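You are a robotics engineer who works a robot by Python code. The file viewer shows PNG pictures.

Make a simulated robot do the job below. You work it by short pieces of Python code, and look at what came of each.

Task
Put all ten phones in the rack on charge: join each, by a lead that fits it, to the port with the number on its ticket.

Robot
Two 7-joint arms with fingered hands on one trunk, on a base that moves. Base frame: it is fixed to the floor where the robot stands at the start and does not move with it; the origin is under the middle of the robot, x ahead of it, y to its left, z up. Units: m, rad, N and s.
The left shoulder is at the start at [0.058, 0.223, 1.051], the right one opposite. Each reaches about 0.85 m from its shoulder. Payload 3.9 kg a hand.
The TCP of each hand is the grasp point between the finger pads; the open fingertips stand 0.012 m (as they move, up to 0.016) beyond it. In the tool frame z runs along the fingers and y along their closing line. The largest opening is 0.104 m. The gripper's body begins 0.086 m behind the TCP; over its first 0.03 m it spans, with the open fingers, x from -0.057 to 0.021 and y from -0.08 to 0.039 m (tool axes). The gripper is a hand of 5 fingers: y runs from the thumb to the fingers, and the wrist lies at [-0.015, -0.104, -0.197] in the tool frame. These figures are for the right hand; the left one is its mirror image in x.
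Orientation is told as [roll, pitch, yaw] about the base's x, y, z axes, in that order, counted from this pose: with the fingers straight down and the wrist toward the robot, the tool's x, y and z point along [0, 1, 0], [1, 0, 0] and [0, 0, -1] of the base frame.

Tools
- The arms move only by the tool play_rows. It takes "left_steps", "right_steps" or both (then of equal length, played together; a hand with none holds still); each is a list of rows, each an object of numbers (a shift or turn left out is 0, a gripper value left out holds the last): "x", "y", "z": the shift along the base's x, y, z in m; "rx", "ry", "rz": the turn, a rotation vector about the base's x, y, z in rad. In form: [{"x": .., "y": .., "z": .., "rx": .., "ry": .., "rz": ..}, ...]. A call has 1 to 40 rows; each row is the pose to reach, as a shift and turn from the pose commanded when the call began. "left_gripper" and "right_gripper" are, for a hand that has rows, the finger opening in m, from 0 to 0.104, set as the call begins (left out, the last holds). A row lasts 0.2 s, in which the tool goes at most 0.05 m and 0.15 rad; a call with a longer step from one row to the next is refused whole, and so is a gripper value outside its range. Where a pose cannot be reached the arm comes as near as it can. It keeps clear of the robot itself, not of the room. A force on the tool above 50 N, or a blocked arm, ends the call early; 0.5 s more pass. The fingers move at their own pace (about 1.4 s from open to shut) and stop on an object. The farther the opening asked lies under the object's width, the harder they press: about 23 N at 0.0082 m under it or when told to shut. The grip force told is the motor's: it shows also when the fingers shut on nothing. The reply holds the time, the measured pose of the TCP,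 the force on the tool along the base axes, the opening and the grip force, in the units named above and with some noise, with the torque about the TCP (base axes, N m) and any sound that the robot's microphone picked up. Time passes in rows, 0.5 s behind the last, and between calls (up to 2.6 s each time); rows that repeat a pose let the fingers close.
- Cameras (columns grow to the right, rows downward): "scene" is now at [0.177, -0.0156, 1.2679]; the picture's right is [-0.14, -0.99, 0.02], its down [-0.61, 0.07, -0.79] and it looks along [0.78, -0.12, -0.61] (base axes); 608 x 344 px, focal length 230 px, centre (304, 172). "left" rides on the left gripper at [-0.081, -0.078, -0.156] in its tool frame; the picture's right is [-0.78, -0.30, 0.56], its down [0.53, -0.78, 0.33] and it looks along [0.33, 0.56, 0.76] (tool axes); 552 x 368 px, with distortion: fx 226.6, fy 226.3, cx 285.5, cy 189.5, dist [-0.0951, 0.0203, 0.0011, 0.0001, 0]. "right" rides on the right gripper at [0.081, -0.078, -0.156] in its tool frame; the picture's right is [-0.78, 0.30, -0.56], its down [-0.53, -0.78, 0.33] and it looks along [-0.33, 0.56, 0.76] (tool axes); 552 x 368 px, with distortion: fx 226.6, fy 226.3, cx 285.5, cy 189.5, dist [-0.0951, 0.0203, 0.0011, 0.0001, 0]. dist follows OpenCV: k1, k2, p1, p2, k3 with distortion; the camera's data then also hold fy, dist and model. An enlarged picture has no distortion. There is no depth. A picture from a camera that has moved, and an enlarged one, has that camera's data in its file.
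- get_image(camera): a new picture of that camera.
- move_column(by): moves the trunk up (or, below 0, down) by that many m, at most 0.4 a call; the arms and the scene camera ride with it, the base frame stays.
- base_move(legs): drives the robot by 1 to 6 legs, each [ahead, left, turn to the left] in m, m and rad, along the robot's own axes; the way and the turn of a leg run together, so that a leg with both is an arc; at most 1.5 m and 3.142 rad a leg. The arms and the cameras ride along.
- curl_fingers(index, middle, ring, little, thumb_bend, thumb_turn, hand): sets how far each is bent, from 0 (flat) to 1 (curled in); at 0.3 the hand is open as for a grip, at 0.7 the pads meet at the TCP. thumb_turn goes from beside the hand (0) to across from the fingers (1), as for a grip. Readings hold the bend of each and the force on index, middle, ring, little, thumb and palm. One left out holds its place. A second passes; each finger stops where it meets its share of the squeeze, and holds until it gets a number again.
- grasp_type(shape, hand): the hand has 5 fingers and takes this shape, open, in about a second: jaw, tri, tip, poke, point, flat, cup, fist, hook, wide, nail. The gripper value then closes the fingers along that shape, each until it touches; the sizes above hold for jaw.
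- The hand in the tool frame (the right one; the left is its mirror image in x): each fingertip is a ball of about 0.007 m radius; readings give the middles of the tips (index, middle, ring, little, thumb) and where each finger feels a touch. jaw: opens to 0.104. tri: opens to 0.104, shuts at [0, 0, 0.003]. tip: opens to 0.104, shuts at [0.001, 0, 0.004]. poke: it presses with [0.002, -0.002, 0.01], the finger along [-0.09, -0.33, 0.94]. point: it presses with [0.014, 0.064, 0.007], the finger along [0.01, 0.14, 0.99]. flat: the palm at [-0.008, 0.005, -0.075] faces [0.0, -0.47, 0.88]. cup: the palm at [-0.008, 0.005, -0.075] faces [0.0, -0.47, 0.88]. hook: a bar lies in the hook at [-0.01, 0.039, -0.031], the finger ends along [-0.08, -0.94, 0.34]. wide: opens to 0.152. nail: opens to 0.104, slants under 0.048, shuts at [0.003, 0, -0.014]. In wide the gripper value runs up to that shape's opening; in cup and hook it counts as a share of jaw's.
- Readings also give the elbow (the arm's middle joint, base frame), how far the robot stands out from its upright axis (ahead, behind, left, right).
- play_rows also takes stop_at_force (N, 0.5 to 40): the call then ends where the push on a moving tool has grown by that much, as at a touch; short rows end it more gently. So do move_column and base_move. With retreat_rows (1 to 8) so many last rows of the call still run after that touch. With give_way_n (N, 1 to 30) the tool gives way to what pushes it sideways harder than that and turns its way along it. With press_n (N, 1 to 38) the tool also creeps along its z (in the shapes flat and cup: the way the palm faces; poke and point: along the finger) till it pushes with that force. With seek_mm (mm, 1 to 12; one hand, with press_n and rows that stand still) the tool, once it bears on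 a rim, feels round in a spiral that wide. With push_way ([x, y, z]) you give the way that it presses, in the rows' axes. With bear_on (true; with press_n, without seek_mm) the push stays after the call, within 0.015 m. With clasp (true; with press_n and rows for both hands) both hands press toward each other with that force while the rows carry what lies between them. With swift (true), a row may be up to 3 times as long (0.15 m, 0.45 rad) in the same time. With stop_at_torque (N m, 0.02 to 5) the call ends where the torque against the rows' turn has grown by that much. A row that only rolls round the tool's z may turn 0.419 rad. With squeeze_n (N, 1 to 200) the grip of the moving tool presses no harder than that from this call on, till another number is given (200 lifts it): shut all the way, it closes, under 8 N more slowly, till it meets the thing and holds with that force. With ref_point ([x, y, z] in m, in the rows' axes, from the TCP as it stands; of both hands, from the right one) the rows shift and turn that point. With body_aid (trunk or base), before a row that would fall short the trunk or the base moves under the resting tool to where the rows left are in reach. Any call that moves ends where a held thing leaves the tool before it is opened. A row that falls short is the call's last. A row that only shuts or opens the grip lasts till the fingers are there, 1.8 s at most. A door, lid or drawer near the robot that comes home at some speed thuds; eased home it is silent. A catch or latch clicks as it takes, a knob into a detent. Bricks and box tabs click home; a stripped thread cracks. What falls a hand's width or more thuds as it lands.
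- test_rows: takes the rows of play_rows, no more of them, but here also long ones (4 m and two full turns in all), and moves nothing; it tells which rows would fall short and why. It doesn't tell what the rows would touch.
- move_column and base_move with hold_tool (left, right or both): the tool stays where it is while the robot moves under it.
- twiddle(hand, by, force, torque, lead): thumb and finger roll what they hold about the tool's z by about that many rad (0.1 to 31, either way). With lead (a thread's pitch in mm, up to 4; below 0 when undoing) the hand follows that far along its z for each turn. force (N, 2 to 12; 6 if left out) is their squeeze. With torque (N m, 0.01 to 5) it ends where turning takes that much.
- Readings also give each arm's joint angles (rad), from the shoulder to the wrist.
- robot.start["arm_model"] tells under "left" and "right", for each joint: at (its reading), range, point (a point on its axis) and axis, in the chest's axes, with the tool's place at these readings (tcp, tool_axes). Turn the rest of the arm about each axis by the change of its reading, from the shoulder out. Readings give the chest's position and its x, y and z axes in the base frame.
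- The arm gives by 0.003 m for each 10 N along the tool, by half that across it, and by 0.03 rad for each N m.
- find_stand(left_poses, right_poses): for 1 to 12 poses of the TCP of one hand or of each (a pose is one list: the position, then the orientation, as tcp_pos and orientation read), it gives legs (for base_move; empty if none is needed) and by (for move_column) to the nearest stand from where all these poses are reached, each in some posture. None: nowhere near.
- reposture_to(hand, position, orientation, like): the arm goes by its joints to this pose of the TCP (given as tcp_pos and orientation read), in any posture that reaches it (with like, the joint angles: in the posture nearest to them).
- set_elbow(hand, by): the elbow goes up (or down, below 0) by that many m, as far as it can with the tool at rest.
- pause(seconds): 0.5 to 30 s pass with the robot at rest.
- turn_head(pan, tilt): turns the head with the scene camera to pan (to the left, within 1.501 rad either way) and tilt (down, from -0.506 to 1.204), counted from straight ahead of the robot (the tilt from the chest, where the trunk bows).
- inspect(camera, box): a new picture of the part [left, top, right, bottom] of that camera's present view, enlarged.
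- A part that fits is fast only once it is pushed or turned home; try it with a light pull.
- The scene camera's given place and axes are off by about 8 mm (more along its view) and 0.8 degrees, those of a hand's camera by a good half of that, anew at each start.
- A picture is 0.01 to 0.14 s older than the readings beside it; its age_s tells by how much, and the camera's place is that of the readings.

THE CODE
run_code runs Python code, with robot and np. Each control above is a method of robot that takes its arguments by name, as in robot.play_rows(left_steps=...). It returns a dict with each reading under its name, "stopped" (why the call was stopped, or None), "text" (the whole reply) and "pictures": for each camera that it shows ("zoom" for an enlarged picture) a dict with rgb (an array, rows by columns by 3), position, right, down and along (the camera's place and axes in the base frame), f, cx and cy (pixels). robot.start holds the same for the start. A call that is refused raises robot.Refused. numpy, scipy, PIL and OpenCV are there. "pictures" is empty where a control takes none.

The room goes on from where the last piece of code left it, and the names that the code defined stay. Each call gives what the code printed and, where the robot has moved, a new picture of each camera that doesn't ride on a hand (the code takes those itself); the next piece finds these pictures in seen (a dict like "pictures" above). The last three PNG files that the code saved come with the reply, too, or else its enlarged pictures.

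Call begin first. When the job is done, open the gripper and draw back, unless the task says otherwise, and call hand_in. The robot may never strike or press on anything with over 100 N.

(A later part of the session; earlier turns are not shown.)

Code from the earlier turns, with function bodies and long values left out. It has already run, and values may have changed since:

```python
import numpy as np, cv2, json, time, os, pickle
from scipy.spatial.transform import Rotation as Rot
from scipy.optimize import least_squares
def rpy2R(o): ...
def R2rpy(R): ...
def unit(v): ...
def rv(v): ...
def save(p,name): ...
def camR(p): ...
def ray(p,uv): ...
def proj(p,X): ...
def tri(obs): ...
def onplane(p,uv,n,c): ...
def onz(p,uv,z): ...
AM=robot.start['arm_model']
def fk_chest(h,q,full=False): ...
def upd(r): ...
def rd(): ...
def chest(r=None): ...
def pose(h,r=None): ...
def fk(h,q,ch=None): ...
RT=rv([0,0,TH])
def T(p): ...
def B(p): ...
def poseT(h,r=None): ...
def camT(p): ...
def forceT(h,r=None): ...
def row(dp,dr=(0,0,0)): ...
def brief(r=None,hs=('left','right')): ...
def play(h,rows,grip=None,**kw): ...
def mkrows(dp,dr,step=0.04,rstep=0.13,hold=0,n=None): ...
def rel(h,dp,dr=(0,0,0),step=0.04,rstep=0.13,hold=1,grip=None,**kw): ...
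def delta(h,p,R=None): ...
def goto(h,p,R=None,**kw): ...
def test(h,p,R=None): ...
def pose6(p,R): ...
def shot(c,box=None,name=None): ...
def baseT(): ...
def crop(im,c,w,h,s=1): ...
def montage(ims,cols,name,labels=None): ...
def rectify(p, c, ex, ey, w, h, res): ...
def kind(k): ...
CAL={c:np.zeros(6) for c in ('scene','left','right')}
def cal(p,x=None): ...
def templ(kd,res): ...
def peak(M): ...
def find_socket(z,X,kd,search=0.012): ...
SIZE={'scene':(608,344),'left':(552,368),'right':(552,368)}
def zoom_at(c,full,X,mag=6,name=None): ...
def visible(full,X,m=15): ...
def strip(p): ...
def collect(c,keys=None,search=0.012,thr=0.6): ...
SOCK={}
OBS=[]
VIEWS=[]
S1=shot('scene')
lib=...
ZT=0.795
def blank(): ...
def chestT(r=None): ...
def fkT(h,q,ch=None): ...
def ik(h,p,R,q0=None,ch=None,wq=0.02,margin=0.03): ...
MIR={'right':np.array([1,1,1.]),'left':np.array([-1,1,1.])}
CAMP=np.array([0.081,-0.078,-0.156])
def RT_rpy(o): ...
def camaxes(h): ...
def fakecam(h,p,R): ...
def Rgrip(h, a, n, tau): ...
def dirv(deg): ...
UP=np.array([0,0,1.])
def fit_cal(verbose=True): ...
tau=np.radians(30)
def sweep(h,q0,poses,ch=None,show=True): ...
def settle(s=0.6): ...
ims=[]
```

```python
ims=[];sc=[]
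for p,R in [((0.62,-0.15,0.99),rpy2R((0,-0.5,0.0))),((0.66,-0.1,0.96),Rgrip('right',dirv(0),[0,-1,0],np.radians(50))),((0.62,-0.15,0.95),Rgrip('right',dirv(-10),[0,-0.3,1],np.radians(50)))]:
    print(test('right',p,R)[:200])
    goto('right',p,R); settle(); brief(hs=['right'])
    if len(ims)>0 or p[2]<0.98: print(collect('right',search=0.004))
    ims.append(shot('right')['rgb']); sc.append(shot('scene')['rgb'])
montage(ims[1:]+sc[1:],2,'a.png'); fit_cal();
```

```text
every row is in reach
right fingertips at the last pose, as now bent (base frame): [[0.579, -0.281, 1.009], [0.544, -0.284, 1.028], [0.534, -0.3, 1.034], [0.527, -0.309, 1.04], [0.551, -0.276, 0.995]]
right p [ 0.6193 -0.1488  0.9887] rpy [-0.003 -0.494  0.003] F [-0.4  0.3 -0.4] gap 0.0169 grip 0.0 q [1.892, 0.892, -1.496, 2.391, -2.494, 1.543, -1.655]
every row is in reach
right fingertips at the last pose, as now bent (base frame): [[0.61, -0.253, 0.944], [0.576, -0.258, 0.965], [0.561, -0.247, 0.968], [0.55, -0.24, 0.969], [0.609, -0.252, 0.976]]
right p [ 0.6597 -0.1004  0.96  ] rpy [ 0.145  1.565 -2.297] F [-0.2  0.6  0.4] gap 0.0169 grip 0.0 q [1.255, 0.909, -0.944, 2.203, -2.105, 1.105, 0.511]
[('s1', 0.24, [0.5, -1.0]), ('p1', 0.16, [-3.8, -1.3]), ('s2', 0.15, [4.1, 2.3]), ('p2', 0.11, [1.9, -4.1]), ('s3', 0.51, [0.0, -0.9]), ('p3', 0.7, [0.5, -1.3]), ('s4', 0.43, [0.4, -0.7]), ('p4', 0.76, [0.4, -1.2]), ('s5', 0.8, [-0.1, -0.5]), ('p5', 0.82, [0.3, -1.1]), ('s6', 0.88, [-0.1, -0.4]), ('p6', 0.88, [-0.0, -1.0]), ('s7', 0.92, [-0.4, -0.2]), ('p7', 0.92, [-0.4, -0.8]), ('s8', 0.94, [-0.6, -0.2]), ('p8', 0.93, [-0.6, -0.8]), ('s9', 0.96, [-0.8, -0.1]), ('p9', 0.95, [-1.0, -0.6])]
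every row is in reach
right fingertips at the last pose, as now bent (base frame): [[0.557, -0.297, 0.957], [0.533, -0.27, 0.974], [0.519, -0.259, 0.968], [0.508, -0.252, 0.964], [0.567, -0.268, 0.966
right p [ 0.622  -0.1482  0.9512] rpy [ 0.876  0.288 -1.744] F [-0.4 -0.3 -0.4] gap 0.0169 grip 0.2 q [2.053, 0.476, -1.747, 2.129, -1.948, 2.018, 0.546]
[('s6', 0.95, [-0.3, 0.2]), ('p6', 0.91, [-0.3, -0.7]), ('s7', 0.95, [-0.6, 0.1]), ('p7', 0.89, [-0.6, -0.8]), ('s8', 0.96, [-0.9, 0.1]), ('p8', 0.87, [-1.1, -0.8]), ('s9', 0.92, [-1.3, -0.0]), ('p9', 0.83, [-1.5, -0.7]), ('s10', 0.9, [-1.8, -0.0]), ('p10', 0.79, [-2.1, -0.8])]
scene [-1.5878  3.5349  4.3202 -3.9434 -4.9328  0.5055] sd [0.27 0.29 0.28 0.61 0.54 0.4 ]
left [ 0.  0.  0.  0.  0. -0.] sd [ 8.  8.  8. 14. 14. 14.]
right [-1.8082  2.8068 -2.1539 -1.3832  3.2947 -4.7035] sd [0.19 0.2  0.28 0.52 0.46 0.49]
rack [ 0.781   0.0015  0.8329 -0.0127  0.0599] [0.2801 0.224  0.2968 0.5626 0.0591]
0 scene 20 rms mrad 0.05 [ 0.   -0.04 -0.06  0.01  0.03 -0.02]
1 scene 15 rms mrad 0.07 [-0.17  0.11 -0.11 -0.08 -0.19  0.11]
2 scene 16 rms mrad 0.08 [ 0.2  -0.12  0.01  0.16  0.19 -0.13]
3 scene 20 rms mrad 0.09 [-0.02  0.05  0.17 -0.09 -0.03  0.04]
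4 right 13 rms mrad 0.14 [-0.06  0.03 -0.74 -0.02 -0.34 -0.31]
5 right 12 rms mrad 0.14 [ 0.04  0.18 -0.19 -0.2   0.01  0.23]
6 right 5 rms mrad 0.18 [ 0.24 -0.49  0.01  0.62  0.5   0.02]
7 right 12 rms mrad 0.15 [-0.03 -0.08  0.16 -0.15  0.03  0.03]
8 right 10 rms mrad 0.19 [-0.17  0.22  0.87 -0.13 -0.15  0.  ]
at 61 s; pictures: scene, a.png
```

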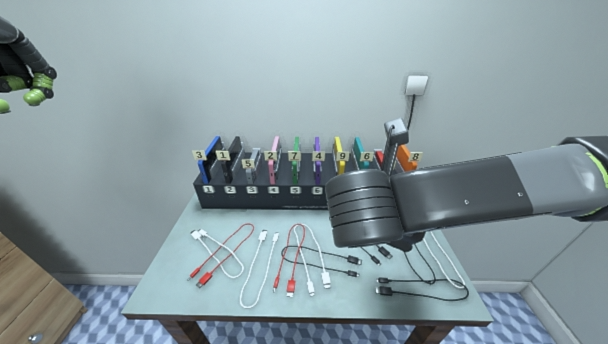

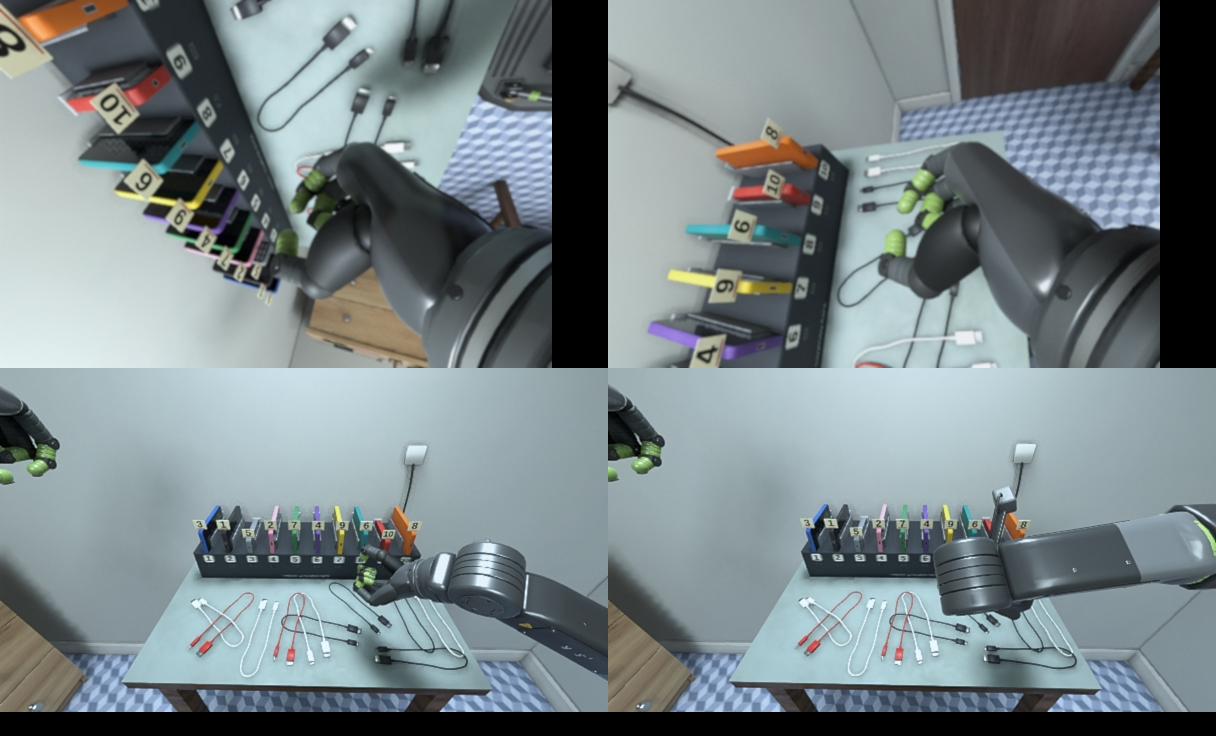

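```python
goto('right',(0.55,-0.33,1.02),rpy2R((0,-0.5,0.0))); brief(hs=['right'])
play('left',[{}]*4,grip=0.016)
ims=[]
def mirR(R): M=np.diag([1,-1,1.]); return M@R@np.diag([-1,1,1.])
poses=[]
for rpy,cp in [((0,-0.2,0.2),(0.55,-0.1,1.12)),((0.6,-0.3,0.3),(0.55,-0.15,1.08)),((0,-0.5,0.3),(0.50,-0.2,1.08))]:
    R=rpy2R(rpy); p=np.array(cp)-R@CAMP; poses.append((p*[1,-1,1],mirR(R)))
poses+= [((0.66,0.1,0.96),Rgrip('left',dirv(0),[0,1,0],np.radians(50))),((0.62,0.2,0.95),Rgrip('left',dirv(-10),[0,0.4,1],np.radians(50)))]
for p,R in poses:
    t=test('left',p,R); 
    if not t.startswith('every'): print(t); continue
    goto('left',p,R); settle(); brief(hs=['left'])
    print(collect('left',search=0.01,thr=0.7))
    ims.append(shot('left')['rgb'])
montage(ims,3,'a.png'); fit_cal();
```

```text
right p [ 0.5889 -0.2332  0.9819] rpy [ 0.686 -0.254 -1.082] F [-0.7 -0.3  0.4] gap 0.0169 grip 0.1 q [2.51, 0.84, -2.182, 2.513, -2.262, 1.705, -0.309]
left p [0.6731 0.1573 0.9826] rpy [ 0.    -0.199 -0.197] F [-0.9  0.2 -0.1] gap 0.0164 grip 0.0 q [1.801, 0.86, -1.307, 1.997, 1.061, -1.33, 0.955]
[('s1', 0.24, [8.7, -10.1]), ('p1', 0.76, [6.7, -5.3]), ('s2', 0.8, [6.6, -4.9]), ('p2', 0.89, [6.7, -4.7]), ('s3', 0.91, [7.0, -4.2]), ('p3', 0.93, [6.9, -4.2]), ('s4', 0.84, [7.5, -3.9]), ('p4', 0.94, [7.4, -3.7]), ('s5', 0.9, [8.2, -3.3]), ('p5', 0.93, [8.0, -3.0]), ('s6', 0.92, [9.1, -2.9]), ('p6', 0.93, [8.8, -2.5]), ('s7', 0.83, [10.1, -2.5]), ('p7', 0.92, [9.8, -1.9]), ('s8', 0.51, [7.3, -2.1]), ('p8', 0.6, [9.0, -1.3]), ('p9', 0.56, [10.1, -0.7])]
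left p [0.6628 0.0927 0.9371] rpy [-0.601 -0.296 -0.296] F [0.2 0.1 0.8] gap 0.0164 grip 0.1 q [1.477, 0.979, -1.227, 1.963, 1.304, -0.653, 0.85]
[('s1', 0.37, [-0.4, -5.0]), ('p1', 0.17, [9.9, 6.2]), ('s2', 0.17, [-5.1, 3.1]), ('p2', 0.16, [5.7, -10.1]), ('s3', 0.31, [-1.9, -2.5]), ('p3', 0.12, [2.4, -10.1]), ('s4', 0.26, [-7.3, 6.9]), ('p4', 0.22, [1.6, -8.1]), ('s5', 0.92, [3.0, -6.8]), ('p5', 0.82, [2.3, -6.8]), ('s6', 0.95, [3.7, -6.7]), ('p6', 0.91, [3.0, -6.5]), ('s7', 0.89, [4.3, -6.6]), ('p7', 0.9, [3.5, -6.4]), ('s8', 0.86, [5.1, -6.4]), ('p8', 0.88, [4.0, -6.3]), ('s9', 0.82, [5.5, -6.2]), ('p9', 0.83, [4.6, -6.2]), ('s10', 0.72, [6.2, -6.3]), ('p10', 0.77, [5.0, -6.1])]
left p [0.6619 0.2349 0.9789] rpy [ 0.005 -0.496 -0.306] F [ 0.1  0.8 -0.5] gap 0.0164 grip 0.1 q [1.578, 1.257, -1.197, 2.189, 0.894, -0.881, 0.834]
[('s1', 0.64, [4.5, -2.8]), ('p1', 0.93, [4.3, -2.3]), ('s2', 0.91, [5.2, -2.6]), ('p2', 0.93, [5.0, -1.9]), ('s3', 0.9, [6.1, -2.1]), ('p3', 0.92, [5.7, -1.6]), ('s4', 0.84, [6.9, -1.8]), ('p4', 0.94, [6.4, -1.3]), ('s5', 0.9, [7.9, -1.5]), ('p5', 0.94, [7.1, -0.8]), ('s6', 0.94, [8.7, -1.1]), ('p6', 0.93, [7.9, -0.5]), ('s7', 0.91, [9.7, -0.8]), ('p7', 0.95, [8.8, -0.1]), ('s8', 0.51, [6.4, -0.5]), ('p8', 0.93, [9.7, 0.3]), ('s9', 0.27, [3.4, -9.2]), ('p9', 0.62, [10.1, 0.7])]
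left p [0.6584 0.1013 0.9607] rpy [0.624 1.565 3.071] F [-0.2  0.4 -0.9] gap 0.0164 grip 0.0 q [0.759, 0.086, -0.082, 2.208, 0.635, -1.874, 3.012]
[('s2', 0.96, [-5.9, -8.4]), ('p2', 0.95, [-6.1, -9.5]), ('s3', 0.89, [-6.4, -8.0]), ('p3', 0.93, [-6.8, -8.8]), ('s4', 0.81, [-7.0, -7.3]), ('p4', 0.93, [-7.4, -8.2]), ('s5', 0.94, [-7.5, -6.8]), ('p5', 0.9, [-7.9, -7.7]), ('s6', 0.87, [-7.7, -6.3]), ('p6', 0.87, [-8.3, -7.1]), ('s7', 0.65, [-8.0, -5.8]), ('p7', 0.83, [-8.3, -6.3]), ('s8', 0.6, [-7.6, -5.2]), ('p8', 0.71, [-8.3, -5.7]), ('s9', 0.31, [-7.6, -10.1]), ('p9', 0.17, [-2.9, -0.2]), ('s10', 0.29, [-6.0, -6.6]), ('p10', 0.2, [2.6, -7.0])]
left p [0.6205 0.1986 0.9501] rpy [-0.87   0.374  1.394] F [-0.6 -0.1  1.4] gap 0.0164 grip 0.0 q [1.419, 0.822, -1.031, 2.346, 0.756, -2.014, 2.955]
[('s1', 0.56, [3.0, -10.1]), ('p1', 0.47, [2.5, -7.6]), ('s2', 0.55, [2.2, -10.1]), ('p2', 0.48, [1.7, -7.0]), ('s3', 0.25, [6.0, -9.9]), ('p3', 0.49, [1.1, -6.3]), ('s4', 0.54, [1.0, -9.7]), ('p4', 0.48, [0.5, -5.9]), ('s5', 0.6, [0.5, -9.3]), ('p5', 0.49, [0.2, -5.3]), ('p6', 0.49, [-0.3, -4.7])]
scene [-1.5043  4.08    4.1982 -4.2471 -5.5434  0.1973] sd [0.24 0.31 0.28 0.56 0.46 0.36]
left [ 3.9172 -3.506  -6.426   5.2929 -4.146   3.9636] sd [0.3  0.33 0.31 0.54 0.56 0.44]
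right [-1.7016  2.9779 -2.0903 -1.5232  2.9356 -5.1562] sd [0.19 0.23 0.29 0.49 0.47 0.44]
rack [ 0.7808  0.0016  0.8322 -0.0122  0.0599] [0.231  0.1756 0.3195 0.4559 0.0485]
0 scene 20 rms mrad 0.06 [-0.02 -0.02 -0.08 -0.    0.02  0.  ]
1 scene 15 rms mrad 0.07 [-0.23  0.18 -0.01 -0.21 -0.28  0.1 ]
2 scene 16 rms mrad 0.09 [ 0.22 -0.17 -0.02  0.22  0.16 -0.1 ]
3 scene 20 rms mrad 0.08 [ 0.02  0.02  0.12 -0.01  0.08  0.  ]
4 right 13 rms mrad 0.12 [-0.35  0.11 -0.67 -0.09 -0.73 -0.38]
5 right 12 rms mrad 0.16 [-0.18  0.34 -0.29 -0.32 -0.34  0.25]
6 right 5 rms mrad 0.16 [ 0.15 -0.23  0.02  0.36  0.34  0.02]
7 right 12 rms mrad 0.17 [ 0.26 -0.67  0.19  0.15  0.47  0.13]
8 right 10 rms mrad 0.17 [ 0.07  0.2   1.21 -0.1   0.14 -0.06]
9 left 13 rms mrad 0.21 [-0.03 -0.61 -0.5   1.02  0.58 -0.23]
10 left 12 rms mrad 0.12 [-0.59 -0.25 -0.03  0.31 -0.64 -0.06]
11 left 14 rms mrad 0.13 [-0.02  0.16  0.4  -0.6  -0.78  0.2 ]
12 left 12 rms mrad 0.11 [ 1.47  4.99  0.06 -0.51  0.87  0.09]
at 82 s; pictures: scene, a.png
```

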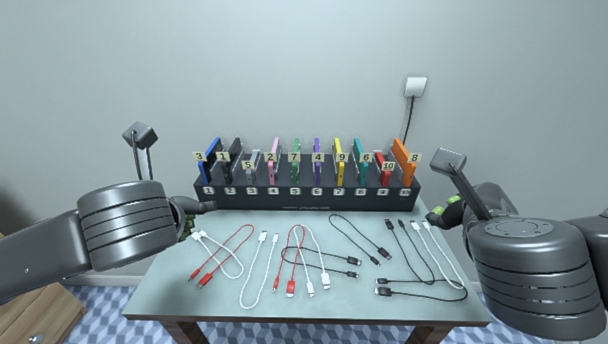

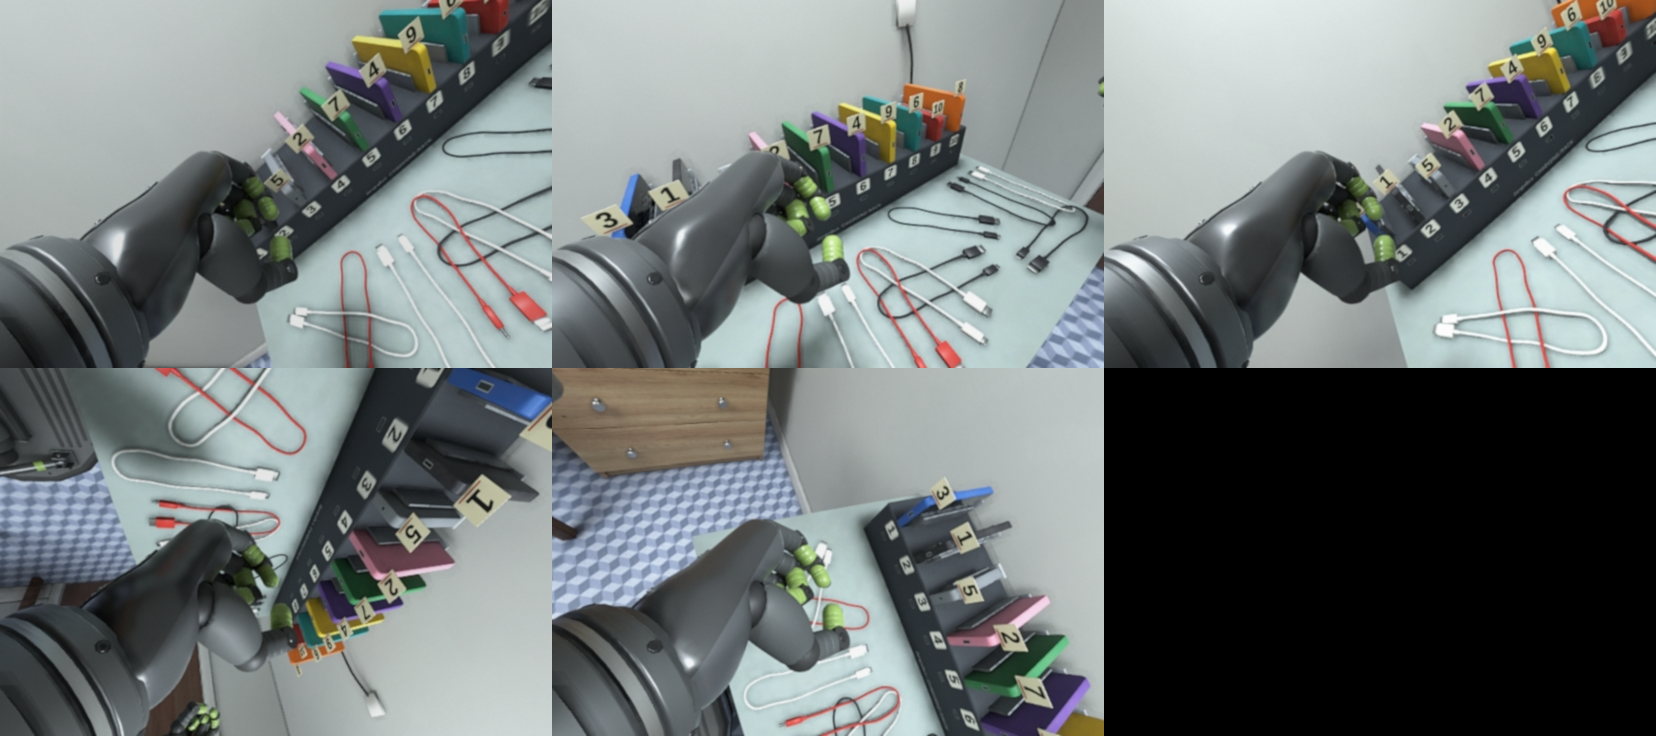

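```python
src=open('lib6.py').read()
i=src.index('def fit_cal')
new=r'''
FS={c:0.0 for c in ('scene','left','right')}
def cal(p,x=None):
    x=CAL[p['cam']] if x is None else x
    q=dict(p); R=camR(p); U_,_,V_=np.linalg.svd(R); R=U_@V_
    q['position']=p['position']+R@x[:3]; R=R@rv(x[3:6]); q['right'],q['down'],q['along']=R.T; q['raw']=p
    q['f']=p['f']*(1+FS[p['cam']])
    if p.get('fy'): q['fy']=p['fy']*(1+FS[p['cam']])
    return q
def fit_cal(verbose=True,fsd=0.01,vsd=(0.0002,0.0004)):
    keys=sorted({o['key'] for o in OBS if o['key'][0]=='s'}); vs=sorted({o['view'] for o in OBS}); cams=['scene','left','right']
    def unpack(x):
        C={c:x[6*i:6*i+6] for i,c in enumerate(cams)}; u0,v0,z0,ang,pitch=x[18:23]; S={}
        for j in range(1,11):
            d=(5.5-j)*pitch; S[f'p{j}']=np.array([u0-d*np.sin(ang),v0+d*np.cos(ang),z0])
        for i,k in enumerate(keys): S[k]=x[26+3*i:29+3*i]
        o=26+3*len(keys); V={v:x[o+6*i:o+6*i+6] for i,v in enumerate(vs)}
        return C,S,V
    pre=[]
    for o in OBS:
        p=o['p']; R=camR(p); U_,_,V_=np.linalg.svd(R); pre.append((p['position'],U_@V_,(o['uv']-[p['cx'],p['cy']])/p['f']))
    P0=np.array([a[0] for a in pre]);Rm=np.array([a[1] for a in pre]);N=np.array([a[2] for a in pre])
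    ci=np.array([cams.index(o['p']['cam']) for o in OBS]);vi=np.array([vs.index(o['view']) for o in OBS])
    def f(x):
        C,S,V=unpack(x); X=np.array([S[o['key']] for o in OBS]); Cc=np.array([C[c] for c in cams])[ci]+np.array([V[v] for v in vs])[vi]
        c=np.einsum('nij,ni->nj',Rm,X-P0)-Cc[:,:3]; c=Rot.from_rotvec(Cc[:,3:]).inv().apply(c)
        e=(c[:,:2]/c[:,2:]*(1+x[23:26][ci])[:,None]-N)/0.0003
        pr=[C[c]/np.r_[[0.008]*3,[0.014]*3] for c in cams]+[V[v]/np.r_[[vsd[0]]*3,[vsd[1]]*3] for v in vs]+[[(S[k][0]-x[18])/0.02 for k in keys],x[23:26]/fsd]
        return np.concatenate([e.ravel()]+pr)
    x0=np.r_[np.concatenate([CAL[c] for c in cams]),0.78,0.0016,0.832,-0.012,0.06,[FS[c] for c in cams],np.concatenate([SOCK[k] for k in keys]),np.zeros(6*len(vs))]
    s=least_squares(f,x0,x_scale=0.001); C,S,V=unpack(s.x)
    CAL.update({c:C[c].copy() for c in cams}); SOCK.update({k:v.copy() for k,v in S.items()}); FS.update({c:float(s.x[23+i]) for i,c in enumerate(cams)})
    e=s.fun[:2*len(OBS)].reshape(-1,2)*0.3
    if verbose:
        sd=np.sqrt(np.diag(np.linalg.pinv(s.jac.T@s.jac)))
        for i,c in enumerate(cams): print(c,CAL[c]*1000,'sd',(sd[6*i:6*i+6]*1000).round(2),'fs',FS[c])
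        print('rack',s.x[18:23],sd[18:23]*1000)
        for i,v in enumerate(vs): print(v,VIEWS[v]['cam'],(vi==i).sum(),'rms mrad %.2f'%np.sqrt((e[vi==i]**2).mean()),(V[v]*1000).round(2))
    return s.x[18:23]
def notes(r=None):
    r=r or rd(); out=[]
    for l in r['text'].split('\n'):
        k=l.split(':')[0]
        if k not in r or k in('stopped',) or not any(k.startswith(x) for x in('left_','right_','time_s','trunk','robot x','stands','chest','head')): out.append(l)
    return ' | '.join(out)
def goto(h,p,R=None,quiet=False,**kw):
    dp,dr=delta(h,p,R); r=rel(h,dp,dr,**kw); e,er=delta(h,p,R); n=notes()
    if not quiet and (np.linalg.norm(e)>0.003 or np.linalg.norm(er)>0.02 or n): print('goto',h,'err',(e*1000).round(1),er.round(3),n)
    return r
def mirR(R): return np.diag([1,-1,1.])@R@np.diag([-1,1,1.])
def settle(s=0.5): return upd(robot.pause(seconds=s))
'''
open('lib7.py','w').write(new); exec(new)
fit_cal(); print(collect('left',search=0.006,thr=0.7)); fit_cal(); blank()
```

```text
scene [-1.8463  4.6955  3.9118 -4.7415 -6.4698 -0.3293] sd [0.18 0.23 0.32 0.5  0.37 0.3 ] fs 0.00025836333516872416
left [ 4.0535 -1.7643 -6.6649  5.4838 -4.7915  3.4514] sd [0.18 0.16 0.42 0.42 0.42 0.35] fs -0.00011270699040877081
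right [-1.8625  3.2008 -1.1005 -1.313   2.775  -5.7508] sd [0.16 0.16 0.32 0.4  0.39 0.35] fs -0.0023898581372738164
rack [ 0.781   0.0024  0.8309 -0.0112  0.0601] [0.142  0.1014 0.141  0.3378 0.0319]
0 scene 20 rms mrad 0.08 [-0.06  0.04 -0.05 -0.02  0.02  0.03]
1 scene 15 rms mrad 0.11 [-0.31  0.3   0.31 -0.44 -0.43  0.11]
2 scene 16 rms mrad 0.10 [ 0.28 -0.27 -0.14  0.32  0.15 -0.08]
3 scene 20 rms mrad 0.08 [ 0.08 -0.06 -0.12  0.13  0.25 -0.05]
4 right 13 rms mrad 0.12 [-0.72  0.08 -0.77  0.15 -1.32 -0.51]
5 right 12 rms mrad 0.18 [-0.48  0.47 -0.5  -0.37 -0.88  0.31]
6 right 5 rms mrad 0.19 [ 0.06  0.06  0.1  -0.15  0.18  0.01]
7 right 12 rms mrad 0.23 [ 0.72 -1.14  0.17  0.65  1.25  0.44]
8 right 10 rms mrad 0.22 [ 0.41  0.53  0.99 -0.29  0.77 -0.25]
9 left 13 rms mrad 0.19 [-0.14 -0.94 -0.15  1.31  0.57 -0.55]
10 left 12 rms mrad 0.15 [-0.87 -0.62 -0.1   0.73 -1.23 -0.02]
11 left 14 rms mrad 0.15 [-0.13  0.01  0.41 -0.55 -1.03  0.15]
12 left 12 rms mrad 0.19 [ 1.13  1.56 -0.15 -1.49  1.69  0.43]
[('s1', 0.96, [1.8, -2.7]), ('p1', 0.92, [1.8, -3.3]), ('s2', 0.95, [1.4, -2.7]), ('p2', 0.92, [1.4, -3.3]), ('s3', 0.89, [1.1, -2.9]), ('p3', 0.92, [1.2, -3.2]), ('s4', 0.81, [0.9, -2.8]), ('p4', 0.91, [0.9, -3.4]), ('s5', 0.95, [0.7, -2.8]), ('p5', 0.91, [0.7, -3.3]), ('p6', 0.88, [0.3, -3.3])]
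scene [-1.8353  4.8231  3.6183 -4.9582 -6.8485 -0.6484] sd [0.17 0.23 0.31 0.49 0.37 0.3 ] fs 0.00016485472097294736
left [ 4.1592 -1.6874 -7.3967  4.9204 -4.3225  3.002 ] sd [0.16 0.15 0.34 0.37 0.39 0.33] fs 0.0007697979954782562
right [-1.755   3.2726 -1.2765 -1.2708  2.4866 -6.1377] sd [0.16 0.16 0.32 0.39 0.39 0.34] fs -0.002361245670154539
rack [ 0.7807  0.0025  0.8308 -0.0107  0.0601] [0.1363 0.0913 0.1376 0.3261 0.0288]
0 scene 20 rms mrad 0.09 [-0.06  0.04 -0.05 -0.02 -0.    0.05]
1 scene 15 rms mrad 0.13 [-0.41  0.4   0.35 -0.6  -0.5   0.09]
2 scene 16 rms mrad 0.11 [ 0.36 -0.36 -0.13  0.45  0.19 -0.08]
3 scene 20 rms mrad 0.08 [ 0.11 -0.08 -0.17  0.17  0.31 -0.07]
4 right 13 rms mrad 0.12 [-0.82  0.11 -0.8   0.15 -1.48 -0.56]
5 right 12 rms mrad 0.19 [-0.52  0.49 -0.56 -0.35 -1.05  0.38]
6 right 5 rms mrad 0.20 [-0.08  0.13  0.1  -0.28 -0.07 -0.02]
7 right 12 rms mrad 0.26 [ 0.89 -1.21  0.2   0.71  1.62  0.47]
8 right 10 rms mrad 0.22 [ 0.53  0.49  1.05 -0.24  0.97 -0.28]
9 left 13 rms mrad 0.20 [-0.29 -0.86  0.04  1.2   0.27 -0.44]
10 left 12 rms mrad 0.14 [-1.   -0.61 -0.01  0.75 -1.59 -0.11]
11 left 14 rms mrad 0.16 [-0.31  0.09  0.51 -0.65 -1.38  0.29]
12 left 12 rms mrad 0.19 [ 0.77  1.29  0.09 -1.07  1.27  0.28]
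14 left 11 rms mrad 0.12 [ 0.83  0.1  -0.63 -0.22  1.41 -0.03]
at 82 s; pictures: x.png
```

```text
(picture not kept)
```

```python
OBS_all=list(OBS)
for cams_ in (['scene'],['right'],['left']):
    OBS[:]=[o for o in OBS_all if o['p']['cam'] in cams_]
    sv=({k:v.copy() for k,v in CAL.items()},dict(FS),{k:v.copy() for k,v in SOCK.items()})
    print('==',cams_); fit_cal(fsd=0.0001)
    CAL.update(sv[0]);FS.update(sv[1]);SOCK.update(sv[2])
OBS[:]=OBS_all
for v,V in enumerate(VIEWS):
    o=[o for o in OBS if o['view']==v]
    if not o or V['cam']=='scene': continue
    h=V['cam']; p,R=poseT(h,V['r']); c=o[0]['p']
    pf,Rf,_=fkT(h,V['r'][h+'_joint angles'],chestT(V['r']))
    print(v,h,(c['position']-p)@R*1000,Rot.from_matrix(camaxes(h).T@R.T@camR(c)).as_rotvec()*1000,'fk-tcp',(pf-p)*1000, V['r']['chest position'])
blank()
```

```text
== ['scene']
scene [-1.7517  3.5517  5.1173 -3.6784 -5.2361  0.4851] sd [1.83 2.89 0.44 0.89 1.02 0.62] fs 1.085418857638775e-06
left [-0. -0.  0. -0. -0.  0.] sd [ 8.  8.  8. 14. 14. 14.] fs 1.8147367195159656e-24
right [ 0.  0. -0.  0.  0.  0.] sd [ 8.  8.  8. 14. 14. 14.] fs -1.2715805661675943e-24
rack [ 0.7824  0.0018  0.8321 -0.0125  0.06  ] [0.9974 2.0923 2.7663 1.1525 0.0942]
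0 scene 20 rms mrad 0.04 [-0.01  0.01  0.01 -0.02  0.   -0.03]
1 scene 15 rms mrad 0.03 [ 0.   -0.   -0.01  0.02 -0.    0.01]
2 scene 16 rms mrad 0.05 [ 0.01 -0.   -0.    0.   -0.02  0.02]
3 scene 20 rms mrad 0.05 [-0.    0.    0.   -0.    0.01  0.01]
== ['right']
scene [ 0.  0.  0. -0.  0.  0.] sd [ 8.  8.  8. 14. 14. 14.] fs -1.0366208423754571e-23
left [ 0.  0.  0. -0. -0. -0.] sd [ 8.  8.  8. 14. 14. 14.] fs 3.007418834862434e-25
right [-1.753   2.8053 -2.2995 -1.258   3.2747 -4.7955] sd [0.18 0.18 0.42 0.44 0.43 0.47] fs -2.219767310454803e-05
rack [ 0.7809  0.0015  0.833  -0.0126  0.0599] [0.4864 0.4614 0.5306 0.5609 0.166 ]
4 right 13 rms mrad 0.16 [-0.01  0.06 -0.7  -0.05 -0.53 -0.35]
5 right 12 rms mrad 0.13 [ 0.07  0.19 -0.25 -0.28  0.05  0.28]
6 right 5 rms mrad 0.17 [ 0.17 -0.44  0.02  0.66  0.41 -0.02]
7 right 12 rms mrad 0.12 [-0.04  0.    0.15 -0.23  0.11 -0.01]
8 right 10 rms mrad 0.20 [-0.18  0.18  0.77 -0.1  -0.03  0.1 ]
== ['left']
scene [0. 0. 0. 0. 0. 0.] sd [ 8.  8.  8. 14. 14. 14.] fs 4.606476297833092e-23
left [ 3.5669 -0.9312 -7.8731  4.985  -3.7704  4.3118] sd [0.2  0.18 0.38 0.43 0.44 0.51] fs 3.518600708320004e-06
right [-0. -0.  0. -0.  0. -0.] sd [ 8.  8.  8. 14. 14. 14.] fs -1.4473826880553523e-23
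rack [ 0.7783  0.0033  0.8307 -0.0127  0.06  ] [0.5832 0.5013 0.5981 0.6325 0.158 ]
9 left 13 rms mrad 0.14 [ 0.4  -0.24  0.03  0.65  0.97 -0.03]
10 left 12 rms mrad 0.12 [-0.35 -0.05 -0.15  0.14 -0.41 -0.02]
11 left 14 rms mrad 0.13 [ 0.19  0.32  0.23 -0.68 -0.44  0.26]
12 left 12 rms mrad 0.12 [-0.18  0.32  0.04 -0.46 -0.23 -0.23]
14 left 11 rms mrad 0.11 [-0.06 -0.34 -0.16  0.35  0.11  0.02]
4 right [  79.7162  -76.9348 -155.3094] [ 1.4063 -0.0995 -0.3991] fk-tcp [-0.2678 -0.1894  1.9577] [0.1366, -0.031, 1.0566]
5 right [  81.3884  -76.4473 -156.3197] [-0.6674 -1.727   0.2643] fk-tcp [-1.0953  1.402   1.9775] [0.136, -0.0313, 1.0566]
6 right [  81.4028  -78.7665 -155.7194] [ 0.6158 -2.9705 -0.756 ] fk-tcp [-2.4072  1.3965 -0.1037] [0.1351, -0.0308, 1.0568]
7 right [  80.7897  -78.6387 -156.0378] [ 0.7596 -3.3862 -0.0333] fk-tcp [-0.6029  1.2471  3.4201] [0.1358, -0.0312, 1.0593]
8 right [  82.0274  -77.2405 -157.7623] [ 0.9833  1.1778 -0.3663] fk-tcp [-1.3256  0.3949  1.8709] [0.1374, -0.0305, 1.0558]
9 left [ -80.1153  -79.7631 -153.9057] [1.8279 1.6214 2.2743] fk-tcp [-2.2983  0.9694  1.9402] [0.1344, -0.0303, 1.0602]
10 left [ -80.3142  -79.8531 -153.9517] [2.0357 2.5536 1.6189] fk-tcp [-0.2075  1.6991  0.4029] [0.1366, -0.0312, 1.0561]
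11 left [ -80.6832  -80.2978 -155.5113] [ 4.5279  2.6292 -0.932 ] fk-tcp [-2.5956  1.5439  1.3216] [0.1349, -0.0301, 1.0564]
12 left [ -80.1077  -75.2356 -156.6616] [2.7399 0.8764 0.6208] fk-tcp [-1.2154  0.1145  1.6278] [0.1357, -0.0318, 1.0573]
14 left [ -78.0206  -75.9674 -156.4923] [3.8281 1.0671 1.0487] fk-tcp [-3.4472  2.2476  1.4768] [0.1346, -0.0299, 1.0578]
at 82 s; pictures: x.png
```

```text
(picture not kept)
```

```python
for v,V in enumerate(VIEWS):
    o=[o for o in OBS if o['view']==v]
    if not o or V['cam']=='scene': continue
    h=V['cam']; p,R=poseT(h,V['r']); c=o[0]['p']
    print(v,h,(c['position']-p-R@(CAMP*MIR[h]))*1000,np.ptp([x['p']['position'] for x in o],axis=0)*1000,V['r']['time_s'])
for i in range(5):
    r=settle(); 
    for h in ('left','right'):
        p,R=poseT(h); c=shot(h); print(h,p*1000,R2rpy(R),c['position']*1000,(c['position']-p)@R*1000,end=' | ')
    print()
blank()
```

```text
4 right [ 1.4134 -1.0237 -0.4627] [0. 0. 0.] 44.8
5 right [1.044  0.7302 1.0201] [0. 0. 0.] 46.6
6 right [-0.8973  0.0652 -0.1379] [0. 0. 0.] 49.5
7 right [-0.1618  0.1394  0.6387] [0. 0. 0.] 57.8
8 right [-0.9044 -1.1344  1.6228] [0. 0. 0.] 61.1
9 left [-1.1152  1.1254 -2.4015] [0. 0. 0.] 67.8
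10 left [-1.2888 -0.2259 -2.5273] [0. 0. 0.] 70.0
11 left [-1.6094  0.8442 -1.5219] [0. 0. 0.] 72.8
12 left [-1.0953 -0.2615 -2.7582] [0. 0. 0.] 79.2
14 left [-2.054   1.5628 -2.5669] [0. 0. 0.] 82.4
left [620.4781 198.5117 950.    ] [-0.87    0.374   1.3935] [ 550.1352  198.8608 1127.3   ] [ -78.0917  -76.0039 -156.5523] | right [ 589.1863 -231.3414  982.7   ] [ 0.689  -0.25   -1.0825] [ 501.0829 -144.6801 1130.1   ] [  80.6604  -77.7332 -156.3668] | 
left [620.3806 198.4895 950.1   ] [-0.87    0.374   1.3935] [ 550.1352  198.8608 1127.3   ] [ -78.0909  -75.931  -156.4311] | right [ 589.1863 -231.3414  982.7   ] [ 0.689  -0.25   -1.0825] [ 501.0829 -144.6801 1130.1   ] [  80.6604  -77.7332 -156.3668] | 
left [620.4781 198.5117 950.1   ] [-0.87    0.374   1.3935] [ 550.1352  198.8608 1127.3   ] [ -78.0206  -75.9674 -156.4923] | right [ 589.1863 -231.3414  982.7   ] [ 0.689  -0.253  -1.0815] [ 501.0829 -144.6801 1130.1   ] [  80.9051  -77.2528 -156.4784] | 
left [620.4558 198.6092 950.1   ] [-0.87    0.374   1.3935] [ 550.1352  198.8608 1127.3   ] [ -78.0201  -76.0531 -156.4407] | right [ 589.1863 -231.3414  982.7   ] [ 0.689  -0.253  -1.0815] [ 501.0607 -144.5826 1130.1   ] [  80.9406  -77.3463 -156.4804] | 
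left [620.4558 198.6092 950.1   ] [-0.87    0.374   1.3935] [ 550.1352  198.8608 1127.3   ] [ -78.0201  -76.0531 -156.4407] | right [ 589.1863 -231.3414  982.7   ] [ 0.686  -0.252  -1.0795] [ 501.0829 -144.6801 1130.1   ] [  80.5805  -77.4965 -156.5254] |
at 85 s; pictures: scene, x.png
```

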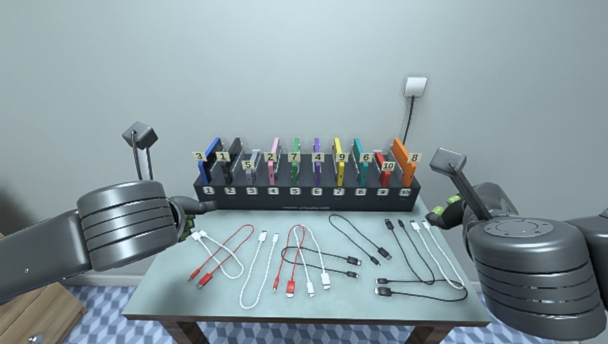

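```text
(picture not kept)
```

```python
import copy
sv=({k:v.copy() for k,v in CAL.items()},dict(FS),{k:v.copy() for k,v in SOCK.items()})
O2=[]
for o in OBS_all:
    o=copy.deepcopy(o); h=o['p']['cam']
    if h!='scene':
        p,R=poseT(h,VIEWS[o['view']]['r']); Rc=camR(o['p'])@camaxes(h).T
        o['p']['position']=p+Rc@(CAMP*MIR[h])
    O2.append(o)
OBS[:]=O2; fit_cal(fsd=0.0001)
for cams_ in (['right'],['left']):
    OBS[:]=[o for o in O2 if o['p']['cam'] in cams_]; print('==',cams_); fit_cal(fsd=0.0001)
CAL.update(sv[0]);FS.update(sv[1]);SOCK.update(sv[2]); OBS[:]=OBS_all
blank()
```

```text
scene [-2.0561  4.0196  5.0522 -4.432  -5.2587  0.693 ] sd [0.17 0.23 0.22 0.48 0.37 0.29] fs 1.3736225745213941e-05
left [ 4.2114 -1.8489 -5.1862  5.1881 -3.379   4.5213] sd [0.15 0.14 0.2  0.35 0.36 0.33] fs -4.2318439809434335e-06
right [-2.1847  2.1513 -1.1519 -2.1674  3.3421 -4.6371] sd [0.15 0.15 0.2  0.38 0.36 0.34] fs -1.547382512972157e-07
rack [ 0.7817  0.0021  0.8316 -0.0129  0.06  ] [0.1353 0.0911 0.1367 0.3256 0.0277]
0 scene 20 rms mrad 0.05 [-0.04  0.04 -0.04 -0.09  0.11 -0.03]
1 scene 15 rms mrad 0.05 [-0.01 -0.02  0.16  0.05 -0.13  0.23]
2 scene 16 rms mrad 0.07 [ 0.06  0.01 -0.24 -0.06 -0.02 -0.24]
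3 scene 20 rms mrad 0.07 [-0.01 -0.03  0.13  0.09  0.04  0.04]
4 right 13 rms mrad 0.14 [ 0.37  0.19  0.31 -0.11  0.09 -0.33]
5 right 12 rms mrad 0.10 [-0.3  -0.24 -0.13  0.24 -0.15  0.42]
6 right 5 rms mrad 0.12 [-0.12  0.18  0.06 -0.25 -0.14 -0.  ]
7 right 12 rms mrad 0.12 [-0.37  0.04 -0.03 -0.1  -0.1  -0.15]
8 right 10 rms mrad 0.13 [ 0.42 -0.16 -0.21  0.22  0.3   0.06]
9 left 13 rms mrad 0.20 [ 0.16 -0.19  0.2   0.69  0.75 -0.07]
10 left 12 rms mrad 0.12 [-0.41  0.17  0.08 -0.21 -0.74 -0.07]
11 left 14 rms mrad 0.17 [ 0.2   0.1  -0.18 -0.48 -0.27  0.11]
12 left 12 rms mrad 0.11 [ 0.18  0.2   0.29 -0.15  0.11 -0.03]
14 left 11 rms mrad 0.13 [-0.13 -0.28 -0.39  0.16  0.15  0.06]
== ['right']
scene [0. 0. 0. 0. 0. 0.] sd [ 8.  8.  8. 14. 14. 14.] fs 3.82046888420347e-23
left [ 0.  0.  0.  0. -0.  0.] sd [ 8.  8.  8. 14. 14. 14.] fs 1.368459142558967e-23
right [-2.2838  2.1031 -1.3709 -2.1569  3.4221 -4.7193] sd [0.18 0.18 0.42 0.44 0.43 0.47] fs 3.327778211133533e-06
rack [ 0.7825  0.0028  0.8308 -0.0129  0.0602] [0.4872 0.4622 0.5316 0.5606 0.1664]
4 right 13 rms mrad 0.14 [ 0.32  0.02  0.28  0.02  0.16 -0.24]
5 right 12 rms mrad 0.10 [-0.22 -0.19 -0.16  0.18 -0.1   0.39]
6 right 5 rms mrad 0.13 [-0.1   0.21  0.09 -0.3  -0.06  0.01]
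7 right 12 rms mrad 0.10 [-0.36 -0.04  0.01  0.06 -0.26 -0.1 ]
8 right 10 rms mrad 0.12 [ 0.36 -0.   -0.22  0.03  0.25 -0.07]
== ['left']
scene [ 0.  0.  0.  0. -0.  0.] sd [ 8.  8.  8. 14. 14. 14.] fs -1.1987038964528755e-24
left [ 4.1114 -1.7447 -5.3409  5.1043 -3.5223  4.611 ] sd [0.2  0.18 0.38 0.43 0.44 0.51] fs -2.924786382893447e-07
right [-0. -0. -0.  0. -0.  0.] sd [ 8.  8.  8. 14. 14. 14.] fs -1.6387480200995132e-24
rack [ 0.7808  0.0027  0.8323 -0.0131  0.0598] [0.5829 0.5011 0.5978 0.6327 0.158 ]
9 left 13 rms mrad 0.17 [ 0.18 -0.08  0.17  0.5   0.73 -0.02]
10 left 12 rms mrad 0.11 [-0.35  0.17 -0.02 -0.16 -0.53 -0.04]
11 left 14 rms mrad 0.16 [ 0.25  0.03 -0.16 -0.31 -0.18  0.09]
12 left 12 rms mrad 0.13 [ 0.1   0.24  0.34 -0.31 -0.06 -0.11]
14 left 11 rms mrad 0.13 [-0.18 -0.36 -0.33  0.28  0.03  0.07]
at 85 s; pictures: x.png
```

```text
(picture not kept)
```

```python
OBS[:]=O2; rack=fit_cal(verbose=False,fsd=0.0001,vsd=(0.0003,0.0004)); print(rack)
lib=r'''
def shot(c,box=None,name=None):
    if box is None: p=robot.get_image(camera=c)['pictures'][c]
    else: p=robot.inspect(camera=c,box=[int(round(x)) for x in box])['pictures']['zoom']
    p=camT(p); p['cam']=c
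    if c!='scene':
        Rc=camR(p)@camaxes(c).T; U_,_,V_=np.linalg.svd(Rc); Rc=U_@V_; t=poseT(c)[0]
        p['position']=t+Rc@(CAMP*MIR[c]); p['tcp']=t; p['Rtool']=Rc
    if name: save(p,name)
    return p
def view(c,name=None): return cal(shot(c,name=name))
AX=np.array([np.cos(-0.0129),np.sin(-0.0129),0]); LAT=np.array([-AX[1],AX[0],0])
def grid(im,c,res,step=0.05,ex=(0,-1,0),ey=(-1,0,0)):
    im=im.copy(); H,W=im.shape[:2]
    for u in np.arange(np.ceil((c[0]-H*res/2)/step)*step,c[0]+H*res/2,step):
        y=int(round(H//2-(u-c[0])/res)); cv2.line(im,(0,y),(10,y),(255,0,255),1); cv2.putText(im,'%.3g'%u,(12,y+4),cv2.FONT_HERSHEY_SIMPLEX,0.4,(255,0,255),1)
        for v in np.arange(np.ceil((c[1]-W*res/2)/step)*step,c[1]+W*res/2,step):
            x=int(round(W//2-(v-c[1])/res)); cv2.drawMarker(im,(x,y),(255,0,255),cv2.MARKER_CROSS,5,1)
    for v in np.arange(np.ceil((c[1]-W*res/2)/step)*step,c[1]+W*res/2,step):
        x=int(round(W//2-(v-c[1])/res)); cv2.putText(im,'%.3g'%(round(v,4)+0),(x-16,H-6),cv2.FONT_HERSHEY_SIMPLEX,0.4,(255,0,255),1)
    return im
def topmap(name='map.png',c=(0.64,0),w=0.76,h=0.36,res=0.0006,cam='scene',mag=2.5,z=None):
    c=np.array([c[0],c[1],ZT+0.004 if z is None else z]); full=view(cam); out=rectify(full,c,[0,-1,0],[-1,0,0],w,h,res)
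    n=max(1,int(round(w/0.26)))
    for i in range(n):
        v=c[1]+w/2-(i+0.5)*w/n
        cs=np.array([[c[0]+a*h/2,v+b*w/n/2,c[2]] for a in(-1,1) for b in(-1,1)]); uv=proj(full,cs); W,H=SIZE[cam]
        lo=np.clip(uv.min(0),0,[W-30,H-30]);hi=np.clip(uv.max(0),lo+20,[W,H])
        zz=cal(shot(cam,[lo[0],lo[1],hi[0],hi[1]])); im=rectify(zz,c,[0,-1,0],[-1,0,0],w,h,res)
        m=cv2.erode((im.sum(2)>0).astype(np.uint8),np.ones((7,7),np.uint8))>0; out[m]=im[m]
    out=grid(out,c,res)
    if name: save(out,name)
    return out
'''
open('lib8.py','w').write(lib); exec(lib)
for k in SOCK: print(k,SOCK[k])
full=view('scene'); z=zoom_at('scene',full,[0.78,0,0.81])
im=rectify(z,[0.7817,0.002,0.81],-LAT,-UP,0.12,0.08,0.0002); col=im[:,100:250].mean((1,2)); j=np.argmax(np.abs(np.diff(col[200:])))+200.5; print('table z',0.81-(j-im.shape[0]//2)*0.0002)
save(im,'a.png')
c=np.array([0.64,0,0.797]); save(grid(rectify(cal(S1),c,[0,-1,0],[-1,0,0],0.76,0.36,0.0006),c,0.0006),'b.png')
```

```text
[ 0.7817  0.0021  0.8316 -0.013   0.06  ]
s1 [0.7812 0.2719 0.9121]
p1 [0.7852 0.2719 0.8316]
s2 [0.7805 0.212  0.912 ]
p2 [0.7845 0.2119 0.8316]
s3 [0.7797 0.152  0.8996]
p3 [0.7837 0.152  0.8316]
s4 [0.7789 0.0921 0.9121]
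p4 [0.7829 0.092  0.8316]
s5 [0.7781 0.0321 0.9121]
p5 [0.7821 0.0321 0.8316]
s6 [ 0.7773 -0.0278  0.9121]
p6 [ 0.7813 -0.0279  0.8316]
s7 [ 0.7765 -0.0878  0.9121]
p7 [ 0.7805 -0.0878  0.8316]
s8 [ 0.7757 -0.1477  0.9121]
p8 [ 0.7798 -0.1478  0.8316]
s9 [ 0.775  -0.2076  0.8996]
p9 [ 0.779  -0.2077  0.8316]
s10 [ 0.7742 -0.2675  0.9121]
p10 [ 0.7782 -0.2677  0.8316]
table z 0.7811
at 85 s; pictures: a.png, b.png
```

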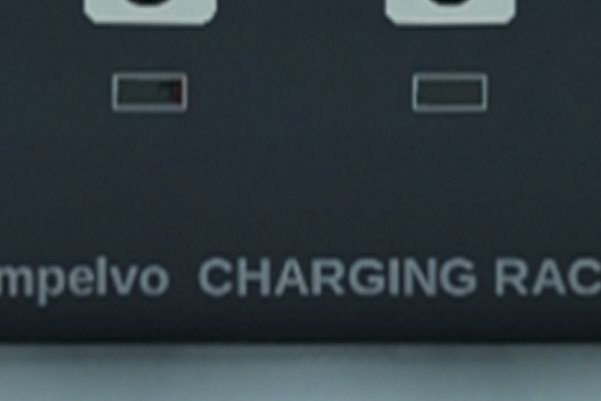

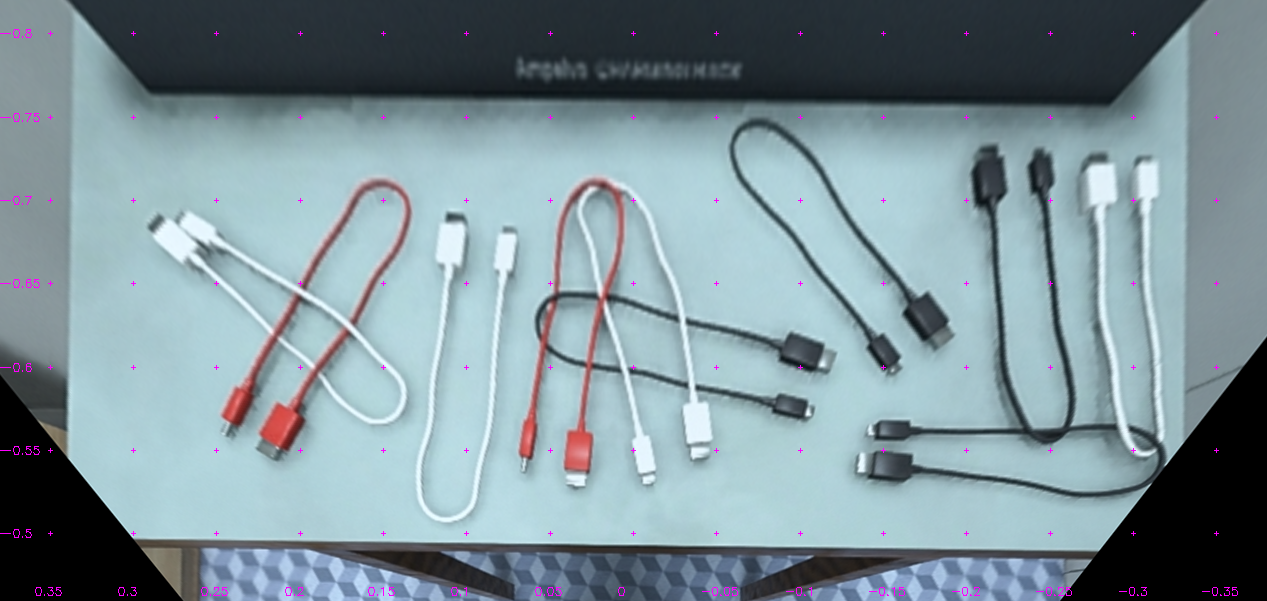

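```python
lib=r'''
ZT=0.7815
def jpath(h,q1,n=None):
    q0=np.array(rd()[h+'_joint angles']); p0,R0_=poseT(h); a0,A0,_=fkT(h,q0)
    P=[fkT(h,q0+(q1-q0)*s)[:2] for s in np.linspace(0,1,201)]
    out=[]; last=P[0]
    for i,(a,A) in enumerate(P[1:]):
        if np.linalg.norm(a-last[0])>0.036 or Rot.from_matrix(A@last[1].T).magnitude()>0.115 or i==199: out.append((a,A)); last=(a,A)
    return [(a+p0-a0,A@A0.T@R0_) for a,A in out]
def follow(h,path,hold=1,**kw):
    # path: list of (p,R) in the table frame
    p0,R0_=poseT(h); pts=[]; last=(p0,R0_)
    for p,R in path:
        p=np.array(p,float); R=last[1] if R is None else R; dr=Rot.from_matrix(R@last[1].T).as_rotvec()
        n=max(1,int(np.ceil(max(np.linalg.norm(p-last[0])/kw.get('step',0.04),np.linalg.norm(dr)/kw.get('rstep',0.13))-1e-9)))
        for i in range(1,n+1): pts.append((last[0]+(p-last[0])*i/n,rv(dr*i/n)@last[1]))
        last=(p,R)
    kw={k:v for k,v in kw.items() if k not in('step','rstep')}
    pts+=[pts[-1]]*hold
    while pts:
        ch=pts[:40]; pts=pts[40:]
        r=play(h,[row(p-p0,Rot.from_matrix(R@R0_.T).as_rotvec()) for p,R in ch],**kw); p0,R0_=ch[-1]
        if r.get('stopped') or 'short' in notes(): break
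    e,er=delta(h,*last); n=notes()
    if np.linalg.norm(e)>0.004 or np.linalg.norm(er)>0.03 or n: print('follow',h,'err',(e*1000).round(1),er.round(3),n)
    return r
QN=np.array([1.0,0.9,-1.0,2.0,1.0,-0.9,1.0]); QF=np.array([1.0,0.9,-1.0,2.0,-2.14,0.9,-2.14])
def jgoto(h,p,R,q0=None,show=False):
    q,e1,e2=ik(h,np.array(p,float),R,q0,wq=0.01)
    if e1>0.003 or e2>0.02: print('IK fails',q,e1,e2); return
    path=jpath(h,q); P=np.array([a for a,_ in path])
    if show: print(q,'min z',P[:,2].min(),'max u',P[:,0].max()); return
    return follow(h,path+[(p,R)])
'''
open('lib9.py','w').write(lib); exec(lib)
PARK={'left':(np.array([0.56,0.40,1.0]),rpy2R((0,-0.5,-0.2))),'right':(np.array([0.56,-0.40,1.0]),rpy2R((0,-0.5,0.2)))}
jgoto('left',*PARK['left'],QN,show=True); jgoto('left',*PARK['left'],QN); brief()
c=cal(shot('scene'))['position']; print(c)
p=np.array([0.58,-0.08,1.10]); y=unit(p-c); z=unit(np.array([0.3,1,-0.5])); z=unit(z-y*(y@z)); R=np.array([np.cross(y,z),y,z]).T
print(R2rpy(R)); 
for q0 in (QN,QF): jgoto('right',p,R,q0,show=True)
blank()
```

```text
[ 1.3615  1.9103 -1.0192  2.2304  1.4931 -0.5273  0.3226] min z 0.9164938845720572 max u 0.6199484463171521
follow left err [-0.1  0.9 -0.3] [ 0.003 -0.001  0.   ] left joints allow a turn about the tool's z of: [0.0, -1.571]
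left p [0.5601 0.3991 1.0003] rpy [-0.004 -0.5   -0.198] F [0.2 0.9 0.1] gap 0.0164 grip 0.2 q [1.408, 1.904, -1.056, 2.231, 1.497, -0.543, 0.314]
right p [ 0.5884 -0.2301  0.9841] rpy [ 0.688 -0.25  -1.084] F [-0.1 -0.9 -0.2] gap 0.0169 grip 0.0 q [2.498, 0.834, -2.189, 2.51, -2.271, 1.703, -0.3]
[0.2983 0.004  1.2676]
[ 1.1773  0.5181 -0.2897]
[ 1.5029  0.902  -0.7     2.1706  1.4575 -1.3216  2.2111] min z 0.9218491632676296 max u 0.6067692423760599
[ 1.503   0.9023 -0.7002  2.1707 -1.6838  1.3214 -0.9306] min z 0.9777634256399068 max u 0.5900533765246302
at 90 s; pictures: scene, x.png
```

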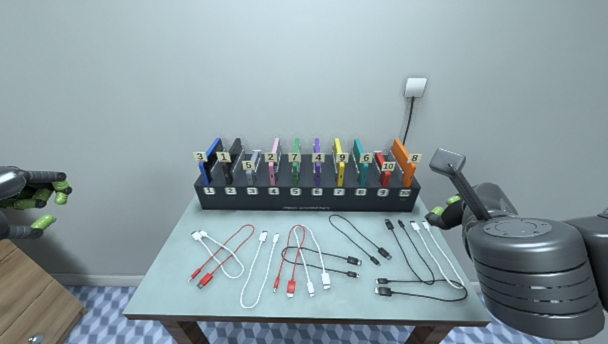

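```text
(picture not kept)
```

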